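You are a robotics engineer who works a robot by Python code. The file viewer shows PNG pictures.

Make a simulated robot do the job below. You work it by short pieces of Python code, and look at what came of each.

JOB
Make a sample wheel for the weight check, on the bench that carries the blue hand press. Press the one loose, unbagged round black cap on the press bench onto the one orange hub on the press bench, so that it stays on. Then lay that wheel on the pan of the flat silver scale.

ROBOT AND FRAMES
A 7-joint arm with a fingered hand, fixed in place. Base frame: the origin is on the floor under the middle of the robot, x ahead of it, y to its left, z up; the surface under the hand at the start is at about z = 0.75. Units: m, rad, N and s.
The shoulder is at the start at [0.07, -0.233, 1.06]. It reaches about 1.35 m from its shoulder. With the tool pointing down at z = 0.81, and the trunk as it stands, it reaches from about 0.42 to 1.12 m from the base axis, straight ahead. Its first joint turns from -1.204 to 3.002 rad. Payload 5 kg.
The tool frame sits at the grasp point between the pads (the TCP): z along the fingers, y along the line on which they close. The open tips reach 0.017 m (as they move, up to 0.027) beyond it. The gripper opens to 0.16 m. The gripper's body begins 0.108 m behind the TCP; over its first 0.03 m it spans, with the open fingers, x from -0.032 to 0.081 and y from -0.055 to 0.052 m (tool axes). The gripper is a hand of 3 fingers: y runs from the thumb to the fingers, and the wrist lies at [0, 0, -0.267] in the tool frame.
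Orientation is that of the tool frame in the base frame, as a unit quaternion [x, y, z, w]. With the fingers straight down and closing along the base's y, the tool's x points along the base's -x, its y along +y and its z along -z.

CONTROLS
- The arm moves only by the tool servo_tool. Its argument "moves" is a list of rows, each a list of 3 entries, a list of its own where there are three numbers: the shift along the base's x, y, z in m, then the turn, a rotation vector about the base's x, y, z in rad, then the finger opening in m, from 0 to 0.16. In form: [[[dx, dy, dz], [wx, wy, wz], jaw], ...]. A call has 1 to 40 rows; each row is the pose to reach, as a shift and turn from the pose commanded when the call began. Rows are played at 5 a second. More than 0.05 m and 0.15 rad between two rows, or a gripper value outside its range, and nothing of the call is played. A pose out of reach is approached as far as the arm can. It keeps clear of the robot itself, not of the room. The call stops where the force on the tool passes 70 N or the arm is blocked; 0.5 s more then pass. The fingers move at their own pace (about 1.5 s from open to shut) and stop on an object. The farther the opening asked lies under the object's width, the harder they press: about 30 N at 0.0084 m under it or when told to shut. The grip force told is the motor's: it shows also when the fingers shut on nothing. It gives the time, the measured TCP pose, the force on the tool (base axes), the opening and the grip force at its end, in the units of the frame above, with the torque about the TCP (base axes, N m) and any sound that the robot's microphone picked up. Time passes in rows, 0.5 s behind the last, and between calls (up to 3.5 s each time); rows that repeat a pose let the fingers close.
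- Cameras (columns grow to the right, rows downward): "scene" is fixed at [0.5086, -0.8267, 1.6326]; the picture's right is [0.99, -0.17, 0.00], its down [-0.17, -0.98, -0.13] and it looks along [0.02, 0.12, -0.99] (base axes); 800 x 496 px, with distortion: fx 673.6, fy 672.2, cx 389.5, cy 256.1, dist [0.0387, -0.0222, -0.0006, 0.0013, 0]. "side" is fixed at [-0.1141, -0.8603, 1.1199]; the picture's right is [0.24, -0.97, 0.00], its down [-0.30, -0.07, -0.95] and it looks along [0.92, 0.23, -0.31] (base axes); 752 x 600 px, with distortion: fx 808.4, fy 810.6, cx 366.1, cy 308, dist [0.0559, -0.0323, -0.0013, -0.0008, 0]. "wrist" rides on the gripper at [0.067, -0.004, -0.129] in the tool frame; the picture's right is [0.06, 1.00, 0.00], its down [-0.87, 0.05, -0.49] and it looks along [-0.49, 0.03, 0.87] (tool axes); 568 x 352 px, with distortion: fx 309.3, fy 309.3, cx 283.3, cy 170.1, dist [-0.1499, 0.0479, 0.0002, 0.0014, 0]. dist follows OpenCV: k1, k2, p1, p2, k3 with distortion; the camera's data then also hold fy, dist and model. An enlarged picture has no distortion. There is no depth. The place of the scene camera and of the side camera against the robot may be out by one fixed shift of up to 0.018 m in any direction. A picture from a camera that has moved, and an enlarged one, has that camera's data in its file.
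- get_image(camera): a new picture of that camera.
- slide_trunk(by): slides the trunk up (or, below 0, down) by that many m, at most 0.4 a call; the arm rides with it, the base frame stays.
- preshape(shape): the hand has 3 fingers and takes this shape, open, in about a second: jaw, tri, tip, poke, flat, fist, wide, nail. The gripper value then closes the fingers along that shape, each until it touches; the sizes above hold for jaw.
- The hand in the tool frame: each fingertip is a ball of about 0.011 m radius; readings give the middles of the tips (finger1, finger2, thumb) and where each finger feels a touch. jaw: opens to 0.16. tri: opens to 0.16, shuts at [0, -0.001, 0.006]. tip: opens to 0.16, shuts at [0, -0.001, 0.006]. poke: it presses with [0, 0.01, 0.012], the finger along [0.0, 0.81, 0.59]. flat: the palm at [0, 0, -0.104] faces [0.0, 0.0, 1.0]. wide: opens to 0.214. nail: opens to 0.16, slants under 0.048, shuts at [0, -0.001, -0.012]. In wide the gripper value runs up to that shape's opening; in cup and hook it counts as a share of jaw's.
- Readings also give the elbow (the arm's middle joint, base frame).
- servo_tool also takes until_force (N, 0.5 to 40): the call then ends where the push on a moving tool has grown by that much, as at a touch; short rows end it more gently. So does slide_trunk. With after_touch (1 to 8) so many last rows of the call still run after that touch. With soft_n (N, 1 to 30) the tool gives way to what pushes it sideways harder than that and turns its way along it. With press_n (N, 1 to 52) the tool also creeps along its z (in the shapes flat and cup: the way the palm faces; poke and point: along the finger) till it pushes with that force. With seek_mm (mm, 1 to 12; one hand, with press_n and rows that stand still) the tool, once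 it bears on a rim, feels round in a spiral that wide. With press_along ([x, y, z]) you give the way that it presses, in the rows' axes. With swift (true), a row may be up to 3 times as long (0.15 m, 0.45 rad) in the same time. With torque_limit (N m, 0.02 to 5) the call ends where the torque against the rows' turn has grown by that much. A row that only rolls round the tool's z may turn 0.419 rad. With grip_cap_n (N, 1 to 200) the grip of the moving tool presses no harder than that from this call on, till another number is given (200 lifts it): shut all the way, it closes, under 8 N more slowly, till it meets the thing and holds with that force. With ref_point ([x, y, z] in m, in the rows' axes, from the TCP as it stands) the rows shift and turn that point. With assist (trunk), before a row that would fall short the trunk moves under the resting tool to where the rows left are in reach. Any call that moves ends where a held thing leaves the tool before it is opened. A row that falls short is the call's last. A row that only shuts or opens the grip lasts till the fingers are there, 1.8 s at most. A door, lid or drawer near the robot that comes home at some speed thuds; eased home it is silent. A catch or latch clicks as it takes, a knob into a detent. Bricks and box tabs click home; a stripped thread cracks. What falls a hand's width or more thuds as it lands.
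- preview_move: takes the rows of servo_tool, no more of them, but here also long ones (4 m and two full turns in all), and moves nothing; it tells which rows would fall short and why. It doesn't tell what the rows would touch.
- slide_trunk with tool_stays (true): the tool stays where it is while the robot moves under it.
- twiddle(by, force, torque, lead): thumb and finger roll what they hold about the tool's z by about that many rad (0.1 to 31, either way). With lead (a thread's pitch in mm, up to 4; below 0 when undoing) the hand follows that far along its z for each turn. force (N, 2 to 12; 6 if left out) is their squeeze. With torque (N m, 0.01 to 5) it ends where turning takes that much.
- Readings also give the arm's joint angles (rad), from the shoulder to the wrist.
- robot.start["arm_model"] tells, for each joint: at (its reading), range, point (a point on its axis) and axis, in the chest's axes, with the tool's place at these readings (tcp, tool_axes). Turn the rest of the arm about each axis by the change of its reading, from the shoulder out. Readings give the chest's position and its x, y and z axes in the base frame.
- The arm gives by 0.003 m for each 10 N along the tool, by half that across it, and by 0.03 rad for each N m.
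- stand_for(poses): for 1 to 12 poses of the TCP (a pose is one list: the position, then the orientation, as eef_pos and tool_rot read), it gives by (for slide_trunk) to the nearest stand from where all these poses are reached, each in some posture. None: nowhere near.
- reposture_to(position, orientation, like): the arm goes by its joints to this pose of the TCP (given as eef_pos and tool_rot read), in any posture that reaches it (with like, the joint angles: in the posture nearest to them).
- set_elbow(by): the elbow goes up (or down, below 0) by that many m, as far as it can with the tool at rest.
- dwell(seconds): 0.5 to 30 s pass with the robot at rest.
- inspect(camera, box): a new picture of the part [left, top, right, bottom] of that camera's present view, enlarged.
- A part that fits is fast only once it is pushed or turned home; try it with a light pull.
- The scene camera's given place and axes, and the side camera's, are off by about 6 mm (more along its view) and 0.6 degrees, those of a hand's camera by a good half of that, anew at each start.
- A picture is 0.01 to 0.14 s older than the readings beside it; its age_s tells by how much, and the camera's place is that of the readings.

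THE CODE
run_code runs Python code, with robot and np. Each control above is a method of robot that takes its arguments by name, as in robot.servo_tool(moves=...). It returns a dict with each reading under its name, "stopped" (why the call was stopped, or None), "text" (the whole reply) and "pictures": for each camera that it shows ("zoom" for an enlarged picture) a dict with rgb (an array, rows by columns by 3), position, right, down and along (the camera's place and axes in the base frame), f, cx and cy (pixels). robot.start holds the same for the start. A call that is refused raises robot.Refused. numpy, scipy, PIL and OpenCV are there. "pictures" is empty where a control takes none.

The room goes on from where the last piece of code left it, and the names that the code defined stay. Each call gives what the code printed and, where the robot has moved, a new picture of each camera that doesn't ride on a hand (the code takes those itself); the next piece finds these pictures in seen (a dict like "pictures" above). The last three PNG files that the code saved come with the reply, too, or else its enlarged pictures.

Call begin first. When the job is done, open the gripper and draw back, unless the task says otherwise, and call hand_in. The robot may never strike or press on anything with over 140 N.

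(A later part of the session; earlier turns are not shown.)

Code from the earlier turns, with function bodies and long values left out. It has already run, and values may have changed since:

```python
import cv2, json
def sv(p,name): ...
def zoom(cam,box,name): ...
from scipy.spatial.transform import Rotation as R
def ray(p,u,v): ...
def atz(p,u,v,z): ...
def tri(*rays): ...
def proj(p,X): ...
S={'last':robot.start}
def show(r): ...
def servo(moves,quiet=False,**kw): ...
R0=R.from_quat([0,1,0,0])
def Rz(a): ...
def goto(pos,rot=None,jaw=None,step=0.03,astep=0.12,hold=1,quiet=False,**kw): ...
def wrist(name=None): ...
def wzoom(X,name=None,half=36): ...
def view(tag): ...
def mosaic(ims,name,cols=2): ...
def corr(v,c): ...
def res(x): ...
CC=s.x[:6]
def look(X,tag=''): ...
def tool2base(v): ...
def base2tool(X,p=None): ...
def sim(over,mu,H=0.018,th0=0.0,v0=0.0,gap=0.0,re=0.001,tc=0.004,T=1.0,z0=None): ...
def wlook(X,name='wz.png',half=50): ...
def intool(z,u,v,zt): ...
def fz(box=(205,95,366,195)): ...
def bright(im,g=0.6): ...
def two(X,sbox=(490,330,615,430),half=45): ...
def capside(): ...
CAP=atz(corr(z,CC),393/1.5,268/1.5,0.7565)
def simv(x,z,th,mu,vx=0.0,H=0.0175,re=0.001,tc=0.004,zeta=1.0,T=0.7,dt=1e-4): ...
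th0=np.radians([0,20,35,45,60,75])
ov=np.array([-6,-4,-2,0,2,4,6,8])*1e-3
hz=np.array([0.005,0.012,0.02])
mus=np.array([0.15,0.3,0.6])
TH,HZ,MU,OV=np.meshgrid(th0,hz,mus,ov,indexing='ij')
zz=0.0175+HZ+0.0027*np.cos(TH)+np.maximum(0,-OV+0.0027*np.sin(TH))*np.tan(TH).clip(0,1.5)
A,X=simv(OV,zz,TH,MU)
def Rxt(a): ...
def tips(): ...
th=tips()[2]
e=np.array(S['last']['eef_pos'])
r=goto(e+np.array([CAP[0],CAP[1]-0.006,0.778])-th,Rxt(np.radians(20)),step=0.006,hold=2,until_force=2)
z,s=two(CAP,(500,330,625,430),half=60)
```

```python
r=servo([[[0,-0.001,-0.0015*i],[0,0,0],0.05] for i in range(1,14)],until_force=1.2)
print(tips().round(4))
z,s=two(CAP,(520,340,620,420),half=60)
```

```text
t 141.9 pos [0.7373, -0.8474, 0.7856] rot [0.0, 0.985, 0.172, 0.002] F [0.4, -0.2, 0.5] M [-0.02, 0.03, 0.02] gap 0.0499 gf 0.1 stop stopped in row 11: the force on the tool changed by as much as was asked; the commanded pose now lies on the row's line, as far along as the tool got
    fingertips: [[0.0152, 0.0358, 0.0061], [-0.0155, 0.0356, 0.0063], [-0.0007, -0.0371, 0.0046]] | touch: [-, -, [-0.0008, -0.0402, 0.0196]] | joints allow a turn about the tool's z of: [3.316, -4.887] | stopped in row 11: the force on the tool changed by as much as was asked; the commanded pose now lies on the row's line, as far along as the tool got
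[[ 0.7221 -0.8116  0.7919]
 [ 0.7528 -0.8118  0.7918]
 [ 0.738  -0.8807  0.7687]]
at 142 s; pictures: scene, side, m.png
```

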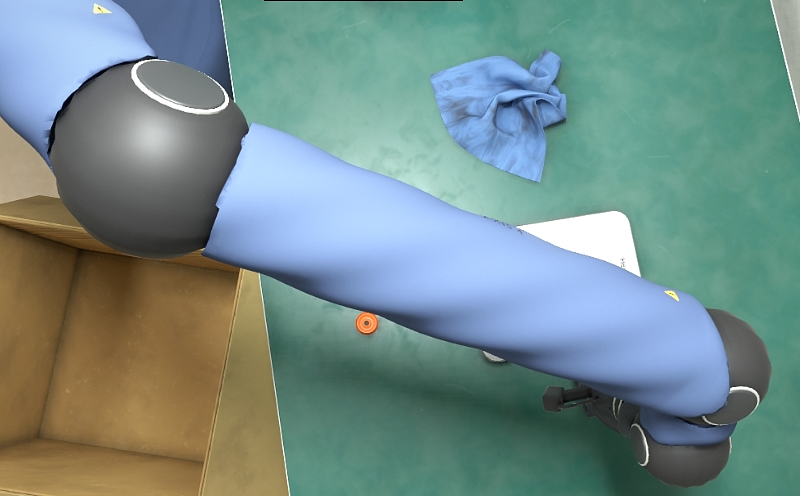

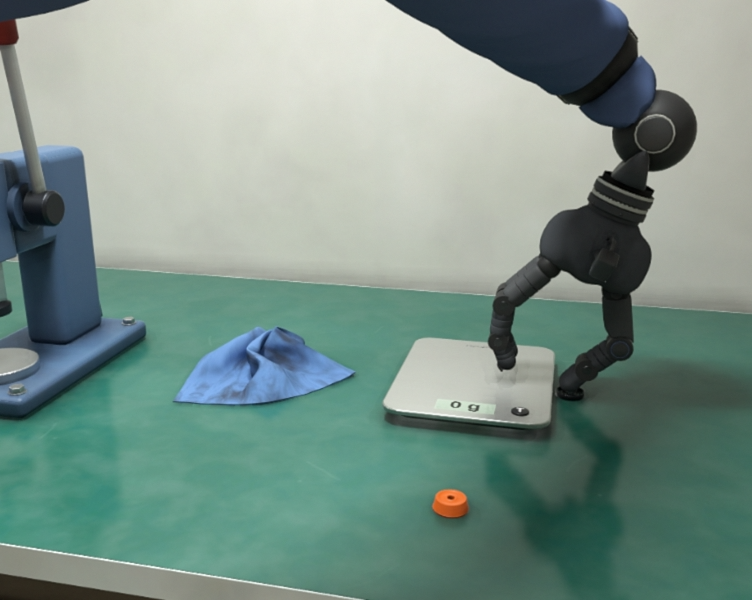

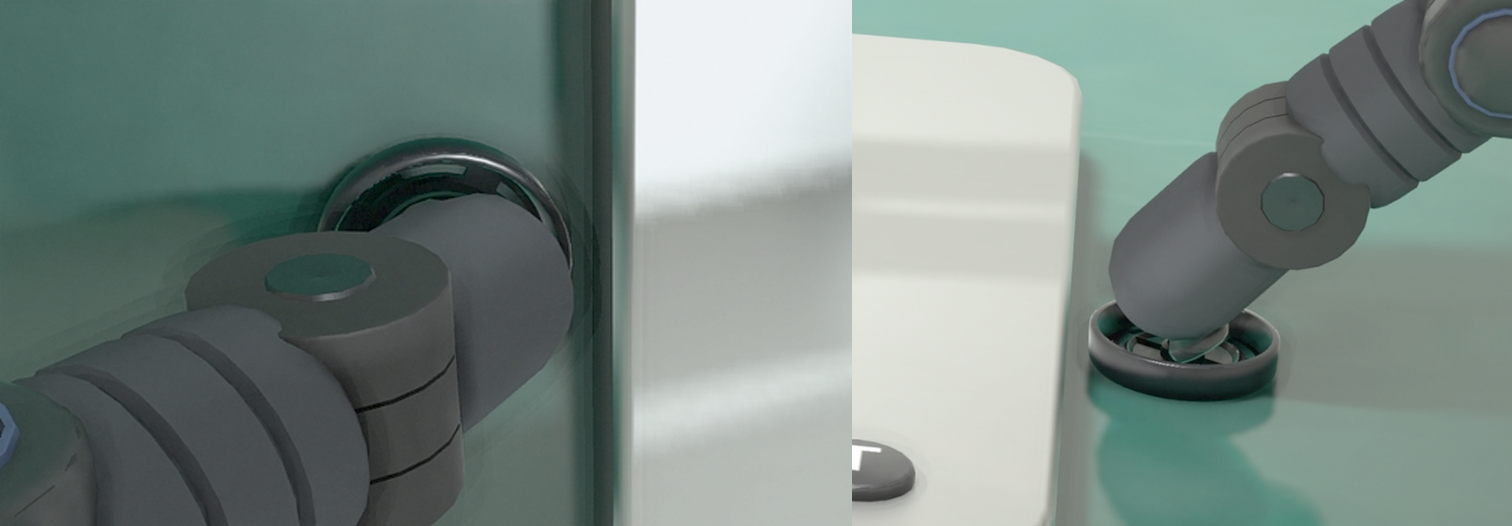

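```python
r=servo([[[0,-0.002*i,0.0003],[0,0,0],0.05] for i in range(1,19)],until_force=4)
z,s=two(CAP+[0,-0.03,0],(540,340,640,420),half=60)
r=servo([[[0,0.002,0.004*i],[0,0,0],0.05] for i in range(1,4)]+[[[0,0.002,0.03],[0,0,0],0.05],[[0,0.002,0.05],[0,0,0],0.05]])
```

```text
t 146.4 pos [0.7375, -0.8816, 0.785] rot [0.0, 0.985, 0.172, 0.002] F [-0.7, -0.5, 0.6] M [0.03, 0.02, -0.01] gap 0.0499 gf 0.1 stop None
    fingertips: [[0.0152, 0.0358, 0.0061], [-0.0155, 0.0356, 0.0063], [-0.0007, -0.0371, 0.0046]] | joints allow a turn about the tool's z of: [3.316, -4.712]
t 147.8 pos [0.7373, -0.8802, 0.835] rot [0.0, 0.985, 0.172, 0.002] F [-0.2, 1.0, -0.4] M [0.02, -0.04, 0.04] gap 0.0499 gf 0.0 stop None
    fingertips: [[0.0152, 0.0358, 0.0061], [-0.0155, 0.0356, 0.0063], [-0.0007, -0.0371, 0.0046]] | joints allow a turn about the tool's z of: [3.491, -5.061]
at 148 s; pictures: scene, side, m.png
```

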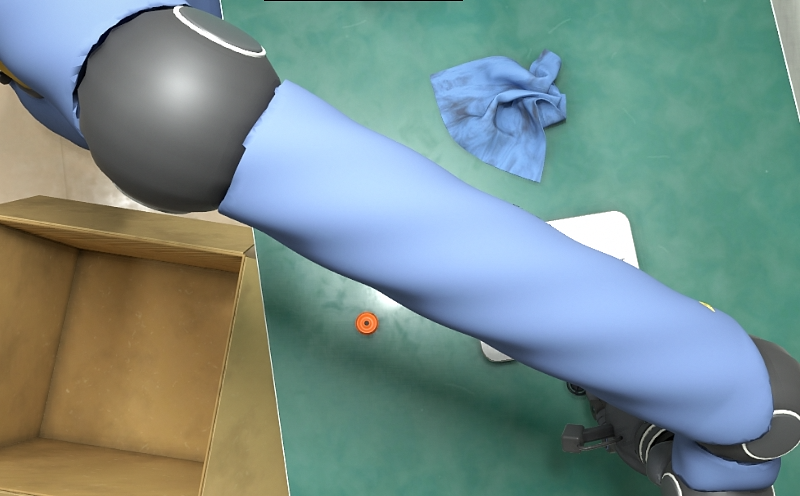

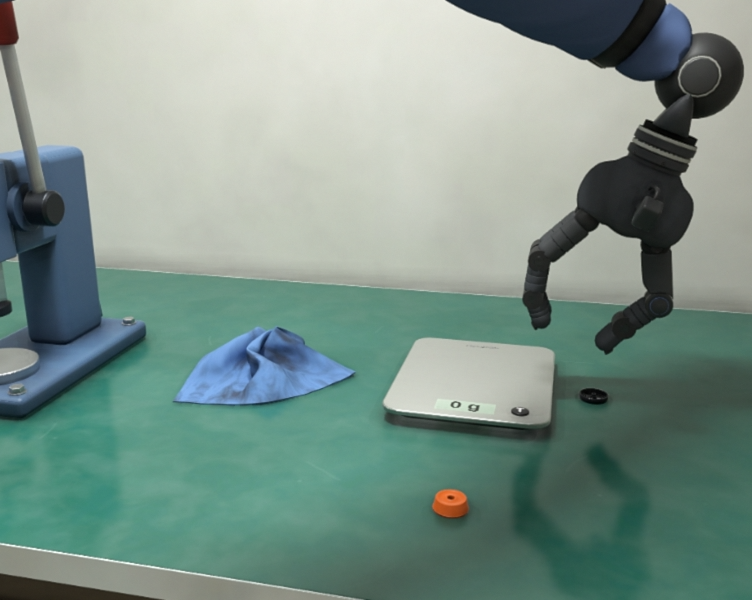

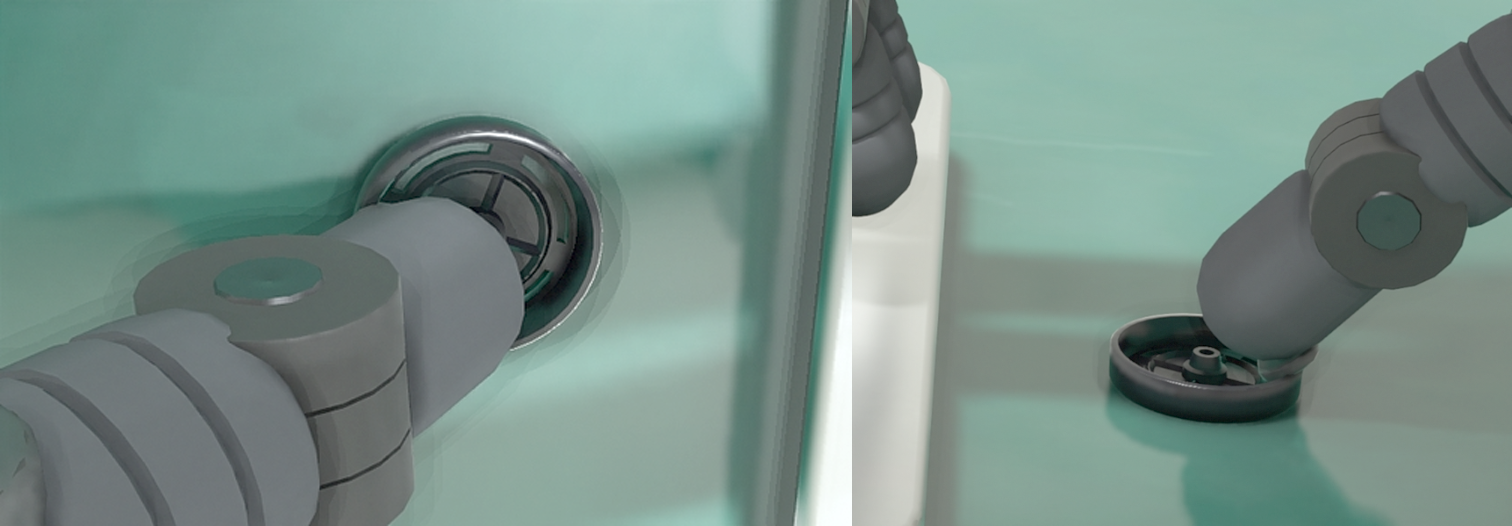

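```python
r=goto([0.738,-0.905,0.84],R0,hold=0)
r=robot.preshape(shape='nail'); S['last']=r
r=goto([0.739,-0.906,0.82],Rz(np.pi/2),jaw=0.044,hold=2,grip_cap_n=20)
r=goto([0.739,-0.906,0.778],Rz(np.pi/2),jaw=0.044,step=0.01,hold=3)
CAP=np.array([0.738,-0.905,0.7565])
z=wlook(CAP)
```

```text
t 148.9 pos [0.7378, -0.9057, 0.8396] rot [0.004, 1.0, 0.002, 0.001] F [1.0, 0.3, -0.7] M [-0.01, 0.0, -0.02] gap 0.05 gf 0.2 stop None
    fingertips: [[0.0152, 0.0358, 0.0061], [-0.0155, 0.0356, 0.0063], [-0.0007, -0.0371, 0.0046]] | joints allow a turn about the tool's z of: [3.142, -4.014]
t 153.2 pos [0.7385, -0.9057, 0.8213] rot [0.71, -0.705, -0.002, 0.001] F [-0.1, -0.5, 0.3] M [-0.02, -0.02, 0.01] gap 0.0426 gf 0.0 stop None
    mean force: [-0.16, 0.3, 0.35] | fingertips: [[0.0145, 0.0311, -0.0119], [-0.0145, 0.0319, -0.0114], [0.0001, -0.0332, -0.0134]] | joints allow a turn about the tool's z of: [4.712, -2.443]
t 154.8 pos [0.7416, -0.9063, 0.7779] rot [-0.706, 0.708, -0.003, -0.001] F [0.5, 0.1, -0.1] M [-0.01, -0.01, 0.0] gap 0.0426 gf 0.1 stop None
    mean force: [0.04, -0.19, -0.02] | fingertips: [[0.0145, 0.0311, -0.0119], [-0.0145, 0.0319, -0.0114], [0.0001, -0.0332, -0.0134]] | joints allow a turn about the tool's z of: [4.712, -2.443]
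at 155 s; pictures: scene, side, wz.png
```

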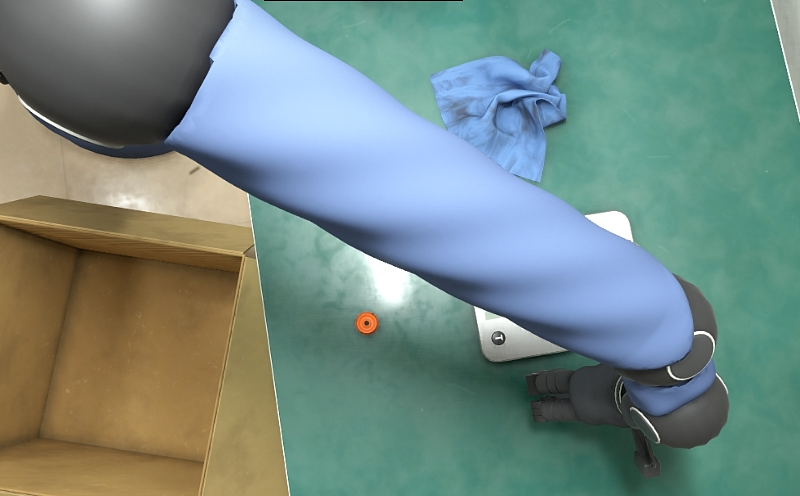

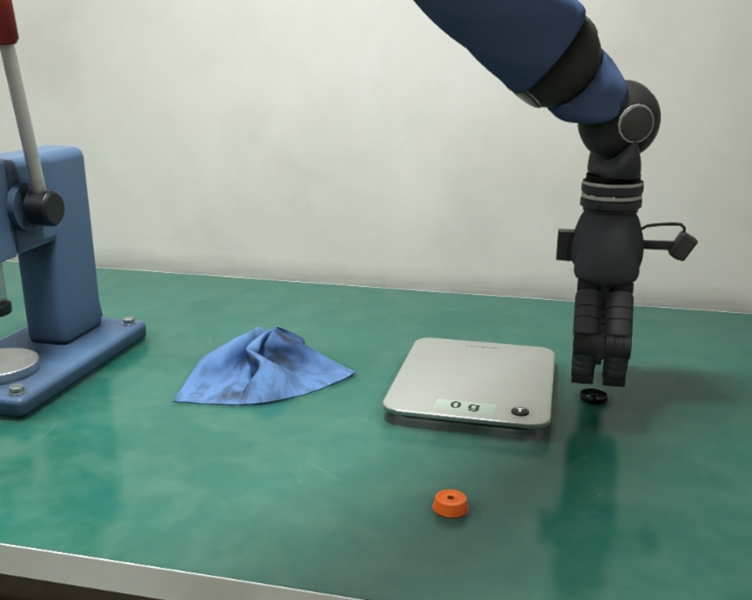

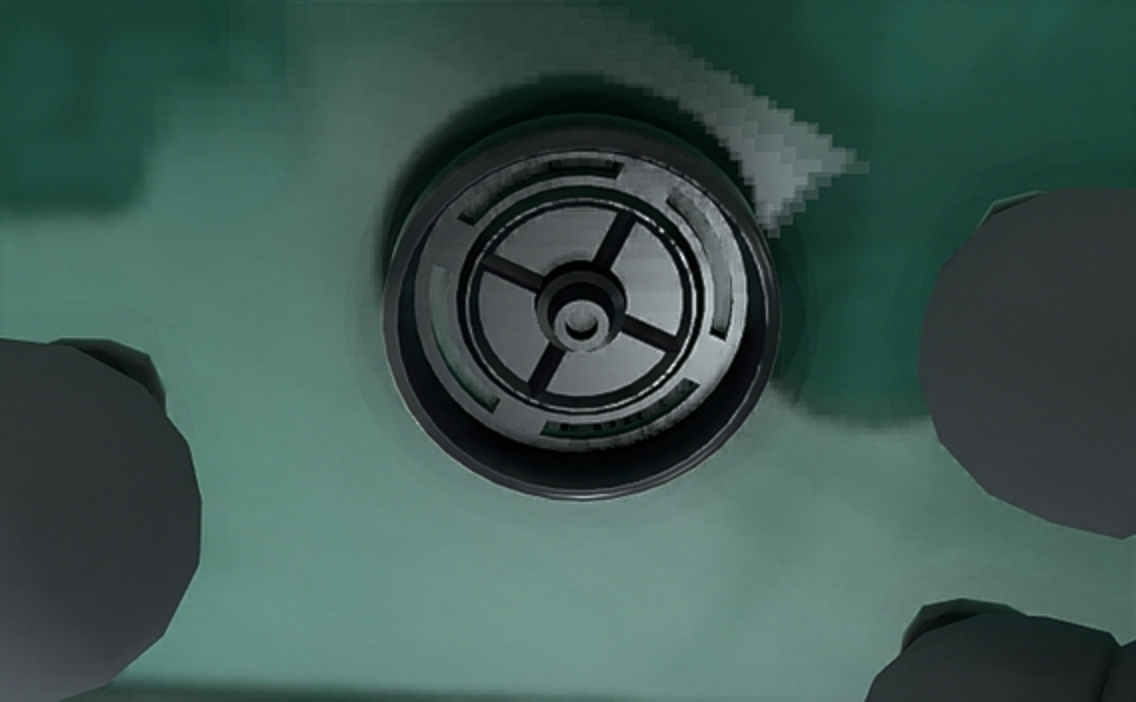

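```python
CAP=atz(corr(z,CC),581/2,324/2,0.7565); print(CAP)
def pick(X,yawvec,g=0.044,force=3,press=3):
    tgt=X+yawvec; e=np.array(S['last']['eef_pos']); d=tgt-e; h=e[2]-0.757; n=max(1,int(np.ceil(h/0.005)))
    r=servo([[[d[0],d[1],-h*i/n],[0,0,0],g] for i in range(1,n+1)]+[[[d[0],d[1],-h-0.0015*i],[0,0,0],g] for i in range(1,11)],until_force=2.5)
    if r['eef_pos'][2]>0.7515: print('early touch'); return r
    r=servo([[[0,0,0],[0,0,0],g]]*3+[[[0,0,0],[0,0,0],0.0]]*6,grip_cap_n=force,press_n=press); S['jaw']=0.0
    return r
r=pick(CAP,np.array([0.0016,-0.0005,0]))
fa=fz((205,110,366,210))
r=servo([[[0,0,h],[0,0,0],0.0] for h in (0.001,0.002,0.003,0.004,0.005,0.006,0.007,0.008,0.009,0.01,0.01,0.01)])
fb=fz((205,110,366,210))
mosaic([bright(fa['rgb']),bright(fb['rgb'])],'m.png')
```

```text
[ 0.73680688 -0.90659462  0.7565    ]
t 157.8 pos [0.7358, -0.9065, 0.7492] rot [-0.706, 0.708, -0.003, -0.001] F [0.2, -0.7, 1.4] M [0.04, 0.04, -0.04] gap 0.043 gf 0.1 stop stopped in row 13: the force on the tool changed by as much as was asked; the commanded pose now lies on the row's line, as far along as the tool got
    fingertips: [[0.0145, 0.0311, -0.0119], [-0.0145, 0.0319, -0.0114], [0.0006, -0.0338, -0.0129]] | touch: [-, [-0.0184, 0.0269, -0.0014], -] | joints allow a turn about the tool's z of: [4.712, -2.443] | stopped in row 13: the force on the tool changed by as much as was asked; the commanded pose now lies on the row's line, as far along as the tool got
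t 160.2 pos [0.7366, -0.9068, 0.7488] rot [-0.706, 0.708, -0.003, -0.001] F [0.3, -1.8, 3.9] M [0.02, 0.02, -0.02] gap 0.0198 gf 2.8 stop None
    mean force: [-0.13, -0.13, 2.51] | fingertips: [[0.0155, 0.0177, -0.0125], [-0.0151, 0.0192, -0.0124], [0.0004, -0.0244, -0.0127]] | touch: [[0.0101, 0.0121, -0.005], [-0.0118, 0.0144, -0.0035], [0.0003, -0.0155, -0.0071]] | joints allow a turn about the tool's z of: [4.712, -2.443]
t 162.7 pos [0.7367, -0.9074, 0.7579] rot [-0.706, 0.708, -0.004, -0.001] F [-0.5, 0.3, 0.0] M [0.02, -0.01, -0.03] gap 0.0194 gf 3.2 stop None
    mean force: [0.03, 0.03, -0.09] | fingertips: [[0.015, 0.0195, -0.0119], [-0.0148, 0.0196, -0.0108], [0.0004, -0.0244, -0.0127]] | touch: [[0.0085, 0.012, -0.0043], [-0.0088, 0.0133, -0.0038], [-0.0004, -0.0143, -0.0071]] | joints allow a turn about the tool's z of: [4.712, -2.443]
at 163 s; pictures: scene, side, m.png
```

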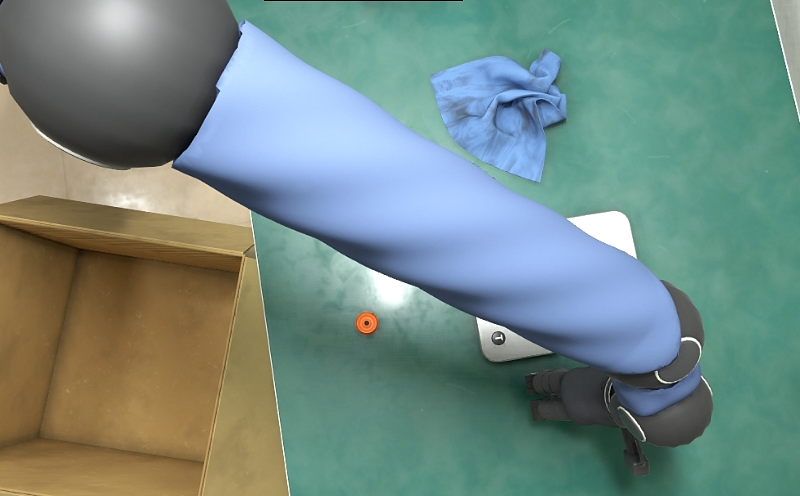

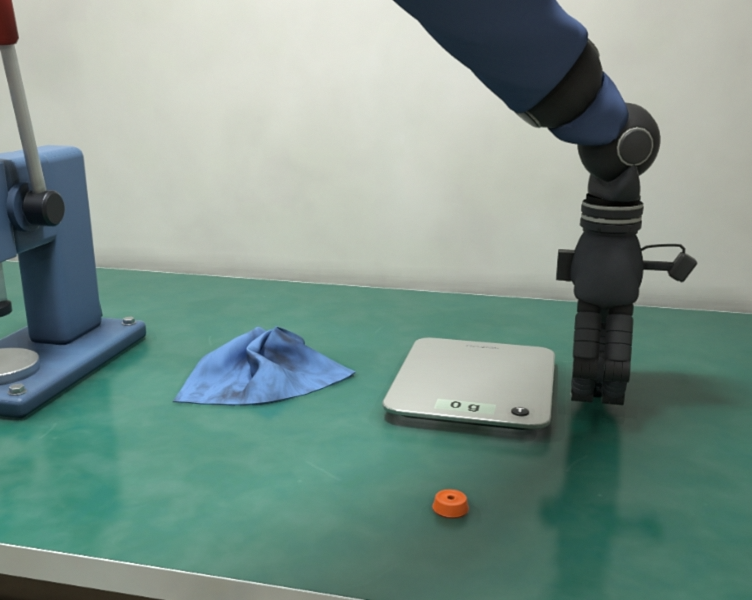

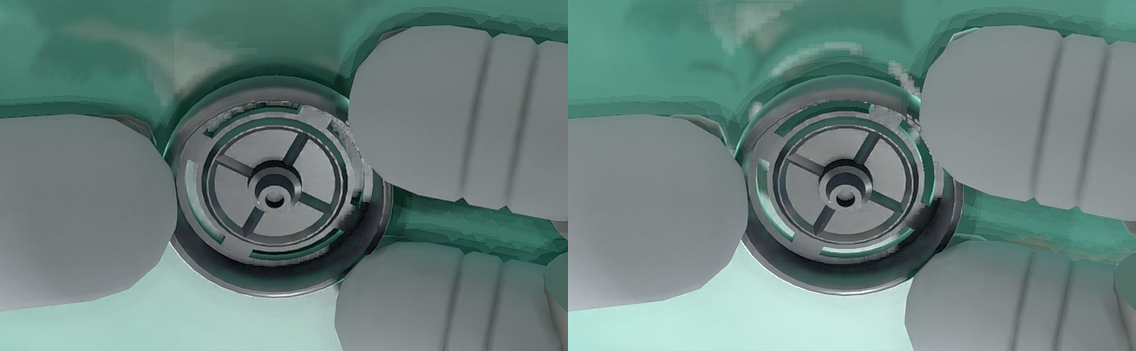

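```python
print(intool(fb,277,199,-0.007))
r=goto([0.7367,-0.903,0.772],Rz(np.pi/2),step=0.003,hold=0)
if not r['stopped']:
    r=goto([0.737,-0.8598,0.771],Rz(np.pi/2),step=0.003,hold=2)
if not r['stopped']:
    r=servo([[[0,0,-0.0006*i],[0,0,0],0.0] for i in range(1,13)],until_force=1.2)
f5=fz((205,110,366,210))
s=robot.inspect(camera='side',box=[515,345,590,405])['pictures']['zoom']
mosaic([bright(f5['rgb']),bright(cv2.resize(s['rgb'],(440,351)))],'m.png')
```

```text
[-5.02631237e-05  1.14623377e-03 -7.00000000e-03]
t 164.2 pos [0.7364, -0.9017, 0.7712] rot [-0.706, 0.708, -0.001, 0.002] F [0.4, -0.2, 0.5] M [-0.01, 0.02, 0.01] gap 0.0197 gf 2.9 stop None
    fingertips: [[0.015, 0.0195, -0.0119], [-0.0145, 0.0198, -0.012], [0.0004, -0.0244, -0.0127]] | touch: [[0.0087, 0.0116, -0.0039], [-0.0092, 0.0134, -0.0027], [0.0001, -0.015, -0.0073]] | joints allow a turn about the tool's z of: [4.712, -2.443]
t 167.6 pos [0.7377, -0.8597, 0.7699] rot [-0.706, 0.709, 0.004, 0.0] F [0.1, -0.1, 0.1] M [0.02, 0.03, 0.01] gap 0.0197 gf 2.3 stop None
    mean force: [-0.04, 0.03, 0.0] | fingertips: [[0.015, 0.0195, -0.0119], [-0.0145, 0.0198, -0.012], [0.0004, -0.0244, -0.0127]] | touch: [[0.0088, 0.0118, -0.0038], [-0.0082, 0.0131, -0.003], [0.0001, -0.0143, -0.0071]] | joints allow a turn about the tool's z of: [4.712, -2.269]
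t 169.9 pos [0.7384, -0.8603, 0.767] rot [-0.706, 0.709, 0.004, 0.0] F [-0.2, 0.0, 0.7] M [0.01, -0.02, -0.02] gap 0.0198 gf 2.6 stop stopped in row 9: the force on the tool changed by as much as was asked; the commanded pose now lies on the row's line, as far along as the tool got
    fingertips: [[0.015, 0.0195, -0.0119], [-0.0145, 0.0198, -0.012], [0.0004, -0.0244, -0.0127]] | touch: [[0.0096, 0.012, -0.0039], [-0.0087, 0.0128, -0.0041], [0.0003, -0.0147, -0.0077]] | joints allow a turn about the tool's z of: [4.712, -2.269] | stopped in row 9: the force on the tool changed by as much as was asked; the commanded pose now lies on the row's line, as far along as the tool got
at 170 s; pictures: scene, side, m.png
```

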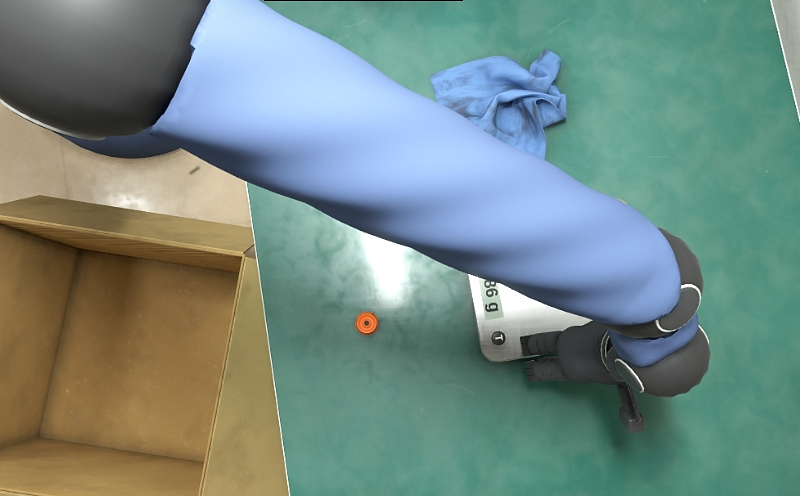

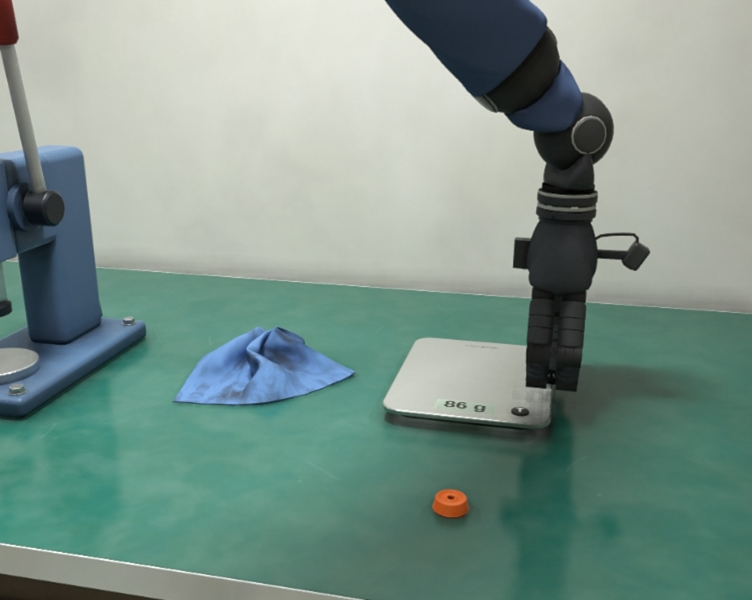

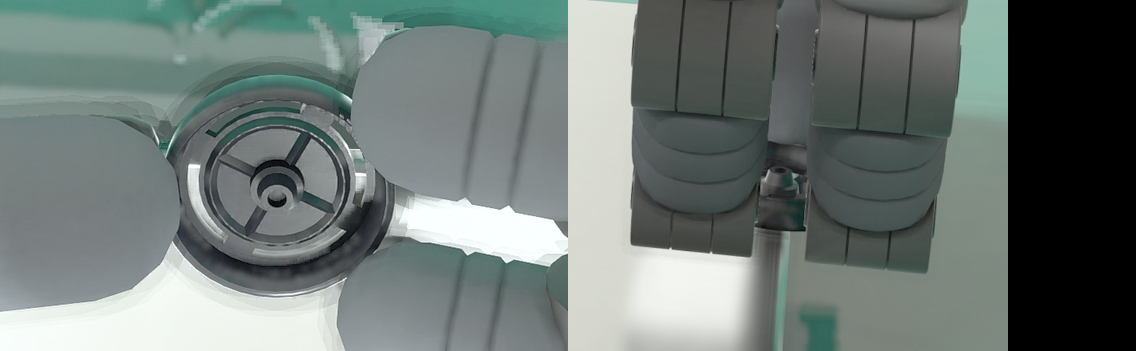

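```python
r=servo([[[0,0,0.0005],[0,0,0],g] for g in (0.023,0.027,0.031,0.036,0.044,0.044)]); S['jaw']=0.044
f6=fz((205,110,366,210))
r=goto([0.738,-0.860,0.83],Rz(np.pi/2),step=0.01,hold=0)
s0,b0=capside(); print(b0)
r=goto([0.738,-0.86,0.83],R0,hold=0)
r=robot.preshape(shape='tip'); S['last']=r
r=goto([0.737,-0.865,0.825],Rxt(np.radians(20)),jaw=0.04,hold=4,grip_cap_n=20)
r=robot.dwell(seconds=1); S['last']=r
print(tips().round(4))
CAP=np.array([0.737,-0.859,0.7735])
z,s=two(CAP,(500,330,625,430),half=50)
```

```text
t 172.4 pos [0.7385, -0.8602, 0.7669] rot [-0.706, 0.709, 0.004, 0.0] F [0.0, 0.0, 1.1] M [0.0, 0.0, -0.01] gap 0.0428 gf 0.0 stop None
    mean force: [0.0, 0.23, 0.32] | fingertips: [[0.0146, 0.0316, -0.0111], [-0.0152, 0.0319, -0.0113], [0.0005, -0.0337, -0.0135]] | touch: [-, [-0.0087, 0.0269, -0.0011], -] | joints allow a turn about the tool's z of: [4.712, -2.269]
t 174.3 pos [0.7362, -0.8595, 0.8313] rot [0.709, -0.705, 0.002, 0.0] F [-0.5, 0.3, 0.1] M [0.0, -0.01, 0.0] gap 0.0429 gf 0.1 stop None
    fingertips: [[0.0146, 0.0316, -0.0111], [-0.0152, 0.0319, -0.0113], [0.0005, -0.0337, -0.0135]] | joints allow a turn about the tool's z of: [4.712, -2.094]
(np.int64(488), np.int64(170), np.int64(598), np.float64(343.3), np.float64(275.5))
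t 177.5 pos [0.7395, -0.8614, 0.8289] rot [0.002, 1.0, 0.002, 0.0] F [-0.8, -0.3, 0.0] M [0.01, 0.04, 0.02] gap 0.0429 gf 0.0 stop None
    fingertips: [[0.0146, 0.0316, -0.0111], [-0.0152, 0.0319, -0.0113], [0.0005, -0.0337, -0.0135]] | joints allow a turn about the tool's z of: [3.142, -3.84]
t 180.2 pos [0.7393, -0.8652, 0.8259] rot [-0.001, 0.985, 0.172, -0.001] F [0.1, 1.0, -0.1] M [0.02, 0.03, 0.0] gap 0.0594 gf 0.0 stop None
    mean force: [-0.13, -0.01, 0.1] | fingertips: [[0.0144, 0.0327, 0.0063], [-0.0146, 0.034, 0.0056], [-0.0004, -0.0476, 0.0045]] | joints allow a turn about the tool's z of: [3.491, -5.061]
[[ 0.7238 -0.8352  0.8309]
 [ 0.7541 -0.8355  0.8309]
 [ 0.7397 -0.8931  0.8099]]
at 181 s; pictures: scene, side, m.png
```

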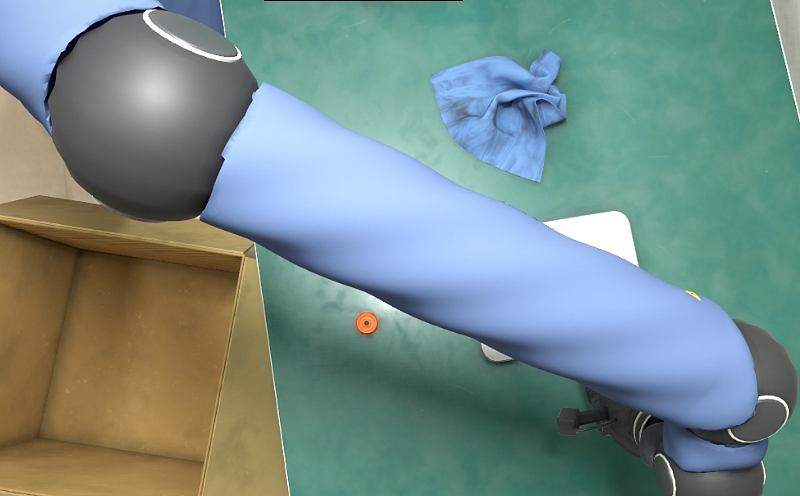

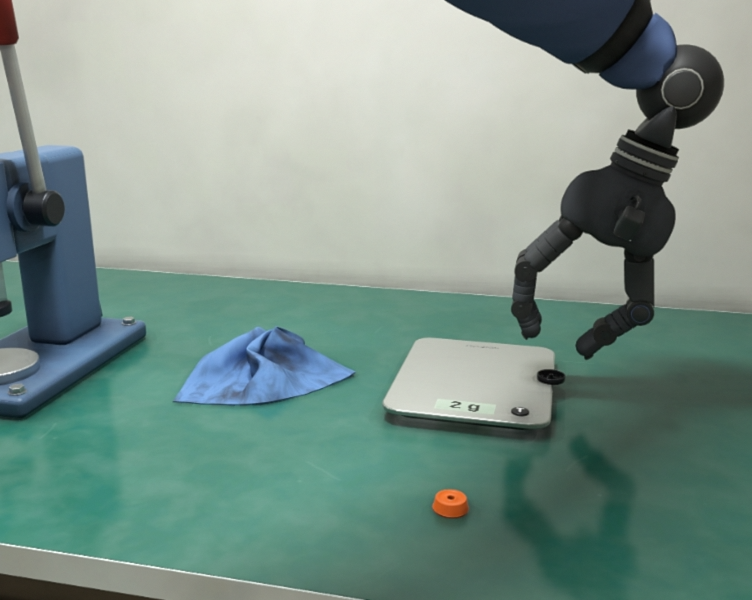

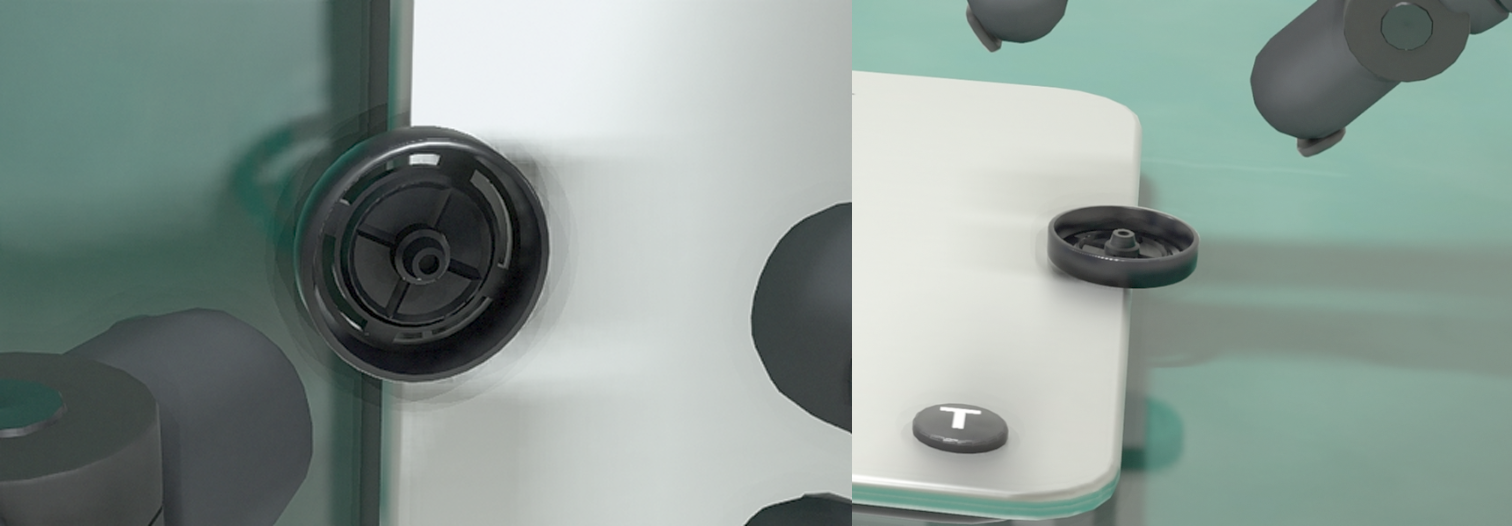

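```python
CAP=atz(corr(z,CC),426/1.5,263/1.5,0.7735); print(CAP, atz(corr(z,CC),390/1.5,60/1.5,0.7635),atz(corr(z,CC),410/1.5,60/1.5,0.7665))
T20=Rxt(np.radians(20))
def thumb_to(X,**kw):
    e=np.array(S['last']['eef_pos']); return goto(e+np.array(X)-tips()[2],T20,**kw)
r=thumb_to([CAP[0],-0.8925,0.785],step=0.008,hold=2)
r=thumb_to([CAP[0],-0.8925,0.770],step=0.004,hold=1,until_force=2)
r=servo([[[0,0,-0.001*i],[0,0,0],0.04] for i in range(1,11)],until_force=1.5)
print(tips().round(4))
z,s=two(CAP,(510,335,610,415),half=50)
```

```text
[ 0.73676882 -0.85883039  0.7735    ] [ 0.71522338 -0.86099846  0.7635    ] [ 0.71454997 -0.85943314  0.7665    ]
t 182.4 pos [0.7348, -0.8651, 0.799] rot [-0.002, 0.985, 0.172, -0.001] F [0.4, -0.7, 0.4] M [0.02, 0.02, 0.01] gap 0.0413 gf 0.2 stop None
    mean force: [-0.29, -0.31, 0.14] | fingertips: [[0.0149, 0.031, 0.0066], [-0.0149, 0.0297, 0.0053], [-0.0004, -0.0315, 0.0055]] | joints allow a turn about the tool's z of: [3.491, -4.887]
t 183.8 pos [0.7359, -0.8651, 0.7883] rot [0.004, 0.984, 0.178, 0.0] F [0.1, 0.2, -0.5] M [-0.02, -0.04, -0.02] gap 0.0413 gf 0.1 stop None
    fingertips: [[0.0149, 0.031, 0.0066], [-0.0149, 0.0297, 0.0053], [-0.0004, -0.0315, 0.0055]] | joints allow a turn about the tool's z of: [3.316, -4.887]
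t 186.4 pos [0.7362, -0.8641, 0.7786] rot [0.004, 0.984, 0.177, 0.0] F [0.2, 0.3, 0.2] M [-0.03, -0.03, -0.03] gap 0.041 gf 0.1 stop stopped in row 10: the force on the tool changed by as much as was asked; the commanded pose now lies on the row's line, as far along as the tool got
    fingertips: [[0.0149, 0.031, 0.0066], [-0.0149, 0.0297, 0.0053], [-0.0004, -0.0315, 0.0055]] | touch: [-, -, [-0.0015, -0.0353, 0.0176]] | joints allow a turn about the tool's z of: [3.316, -4.887] | stopped in row 10: the force on the tool changed by as much as was asked; the commanded pose now lies on the row's line, as far along as the tool got
[[ 0.7216 -0.8326  0.7832]
 [ 0.7513 -0.8345  0.784 ]
 [ 0.7364 -0.8917  0.7625]]
at 186 s; pictures: scene, side, m.png
```

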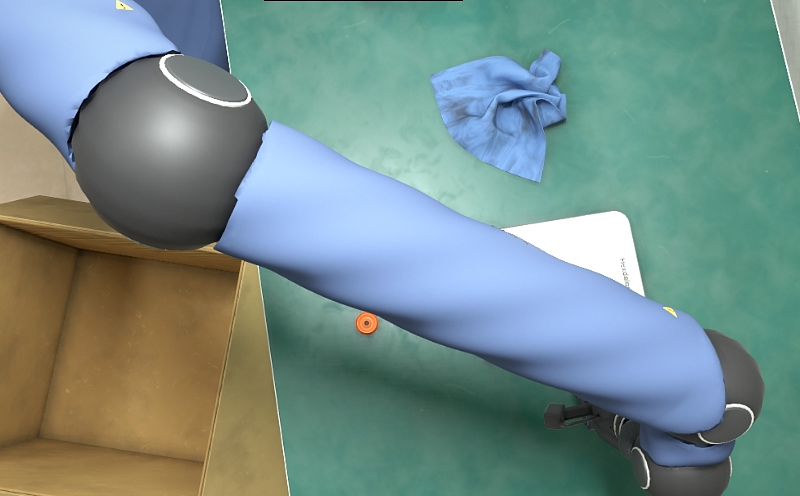

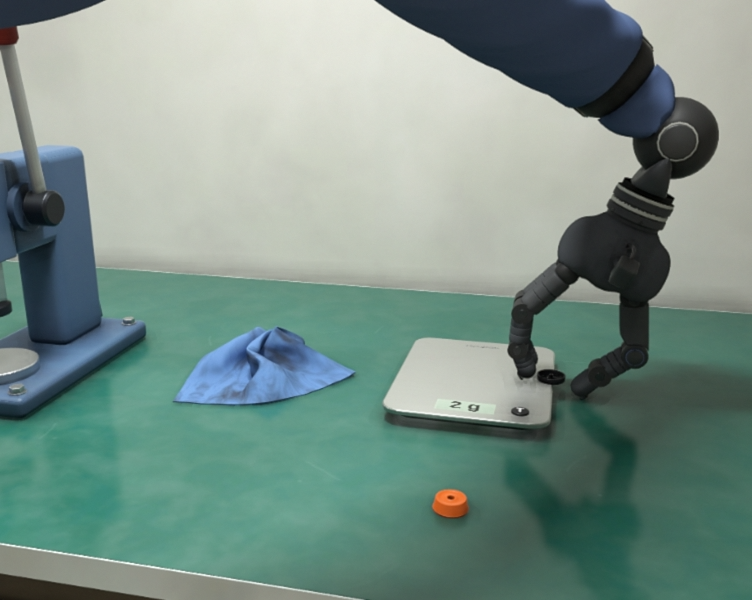

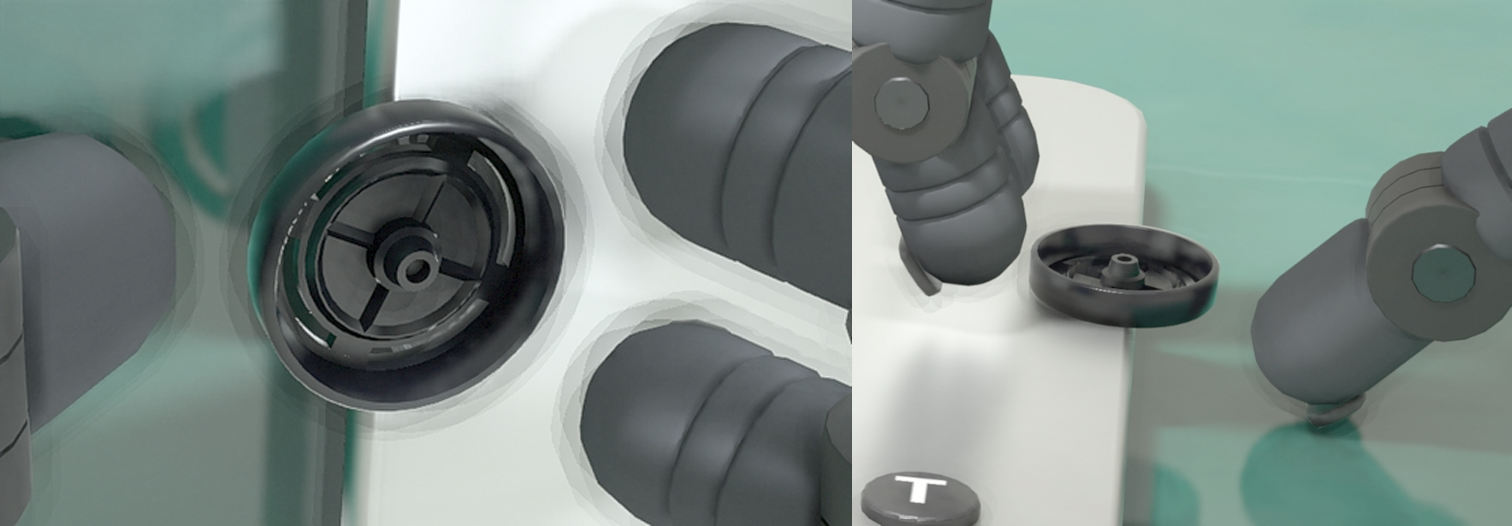

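```python
r=servo([[[0,-0.001,0],[0,0,0],0.036],[[0,-0.0015,-0.0005],[0,0,0],0.032],[[0,-0.0015,-0.0014],[0,0,0],0.0285]]+[[[0,-0.0015,-0.0014],[0,0,0],0.0285]]*3,grip_cap_n=2); S['jaw']=0.0285
print(tips().round(4))
z,s=two(CAP,(510,335,610,415),half=50)
```

```text
t 189.5 pos [0.7368, -0.8672, 0.7763] rot [0.004, 0.984, 0.178, 0.0] F [0.0, -0.2, 0.7] M [0.04, 0.02, -0.02] gap 0.0291 gf 0.2 stop None
    mean force: [0.0, -0.21, 0.51] | fingertips: [[0.0159, 0.0253, 0.0066], [-0.0151, 0.0251, 0.0068], [0.0004, -0.0267, 0.0051]] | touch: [-, [-0.0158, 0.0242, 0.0195], -] | joints allow a turn about the tool's z of: [3.316, -4.887]
[[ 0.7211 -0.8411  0.779 ]
 [ 0.7521 -0.8414  0.7787]
 [ 0.7362 -0.8904  0.7622]]
at 190 s; pictures: scene, side, m.png
```

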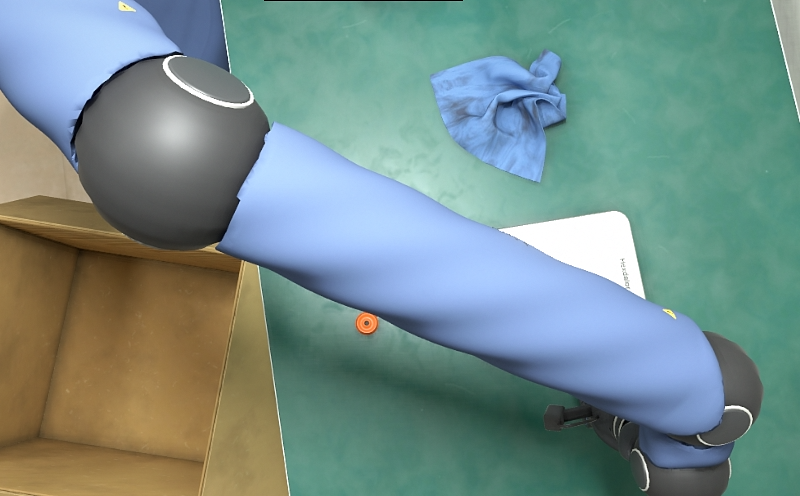

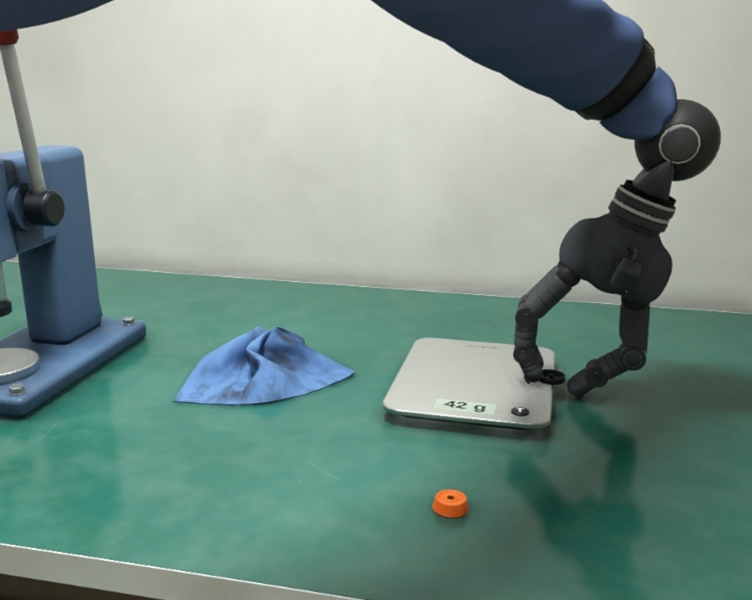

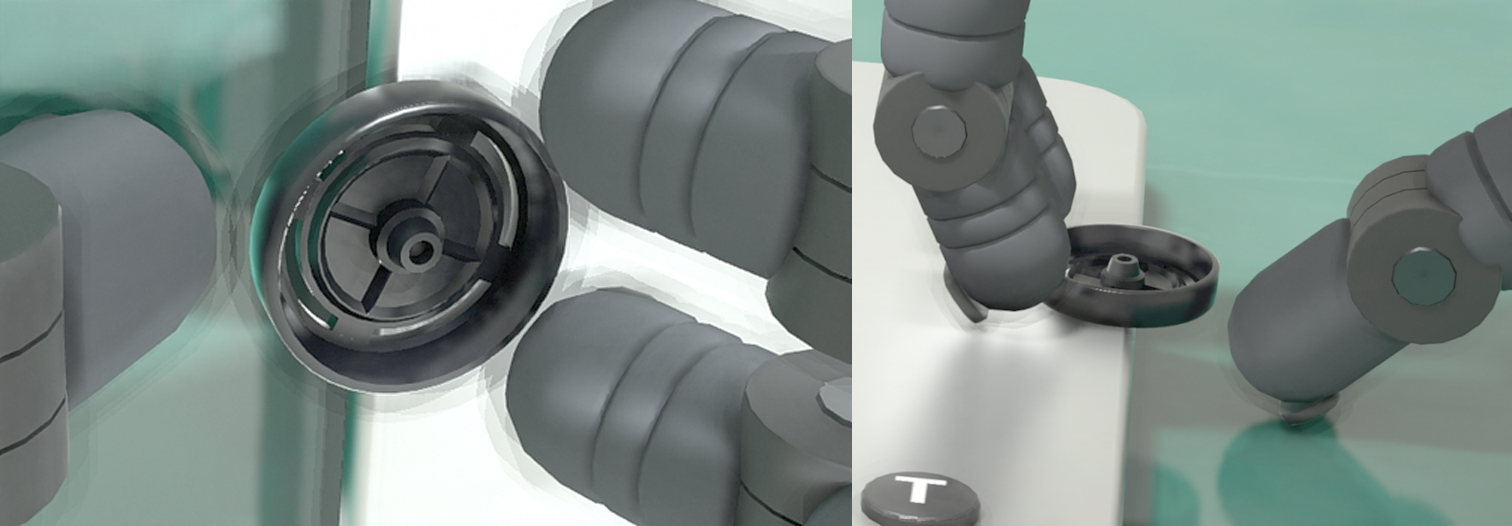

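```python
def sz(box=(520,350,600,414)): return bright(robot.inspect(camera='side',box=list(box))['pictures']['zoom']['rgb'])
def step(dy,dz=0,g=None,back=0.0,n=3,hold=4,**kw):
    if g is not None: S['jaw']=g
    rows=[[[0,dy*i/n,dz*i/n],[0,0,0],S['jaw']] for i in range(1,n+1)]+[[[0,dy,dz],[0,0,0],S['jaw']]]*2
    rows+=[[[0,dy+back,dz],[0,0,0],S['jaw']]]*hold
    r=servo(rows,**kw); print('      tips',tips().round(4).tolist()); return r
ims=[]
r=step(-0.0015,0.0007); ims.append(sz())
r=step(-0.001,0); ims.append(sz())
mosaic(ims,'m.png')
```

```text
t 191.4 pos [0.7354, -0.8665, 0.7788] rot [0.004, 0.984, 0.178, 0.0] F [-0.2, -0.1, -0.6] M [0.0, 0.01, -0.01] gap 0.0292 gf 0.1 stop None
    mean force: [0.0, 0.07, 0.12] | fingertips: [[0.0159, 0.0253, 0.0066], [-0.0151, 0.0251, 0.0068], [0.0004, -0.0267, 0.0051]] | joints allow a turn about the tool's z of: [3.316, -4.887]
      tips [[0.7197, -0.8404, 0.7815], [0.7507, -0.8407, 0.7812], [0.7348, -0.8897, 0.7647]]
t 193.3 pos [0.7386, -0.8685, 0.7784] rot [0.004, 0.984, 0.178, 0.0] F [0.0, 0.7, -0.3] M [0.0, 0.0, -0.01] gap 0.0292 gf 0.1 stop None
    mean force: [0.08, 0.07, -0.13] | fingertips: [[0.0159, 0.0253, 0.0066], [-0.0151, 0.0251, 0.0068], [0.0004, -0.0267, 0.0051]] | joints allow a turn about the tool's z of: [3.316, -4.887]
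      tips [[0.7229, -0.8424, 0.7811], [0.7539, -0.8427, 0.7808], [0.738, -0.8917, 0.7643]]
at 193 s; pictures: scene, side, m.png
```

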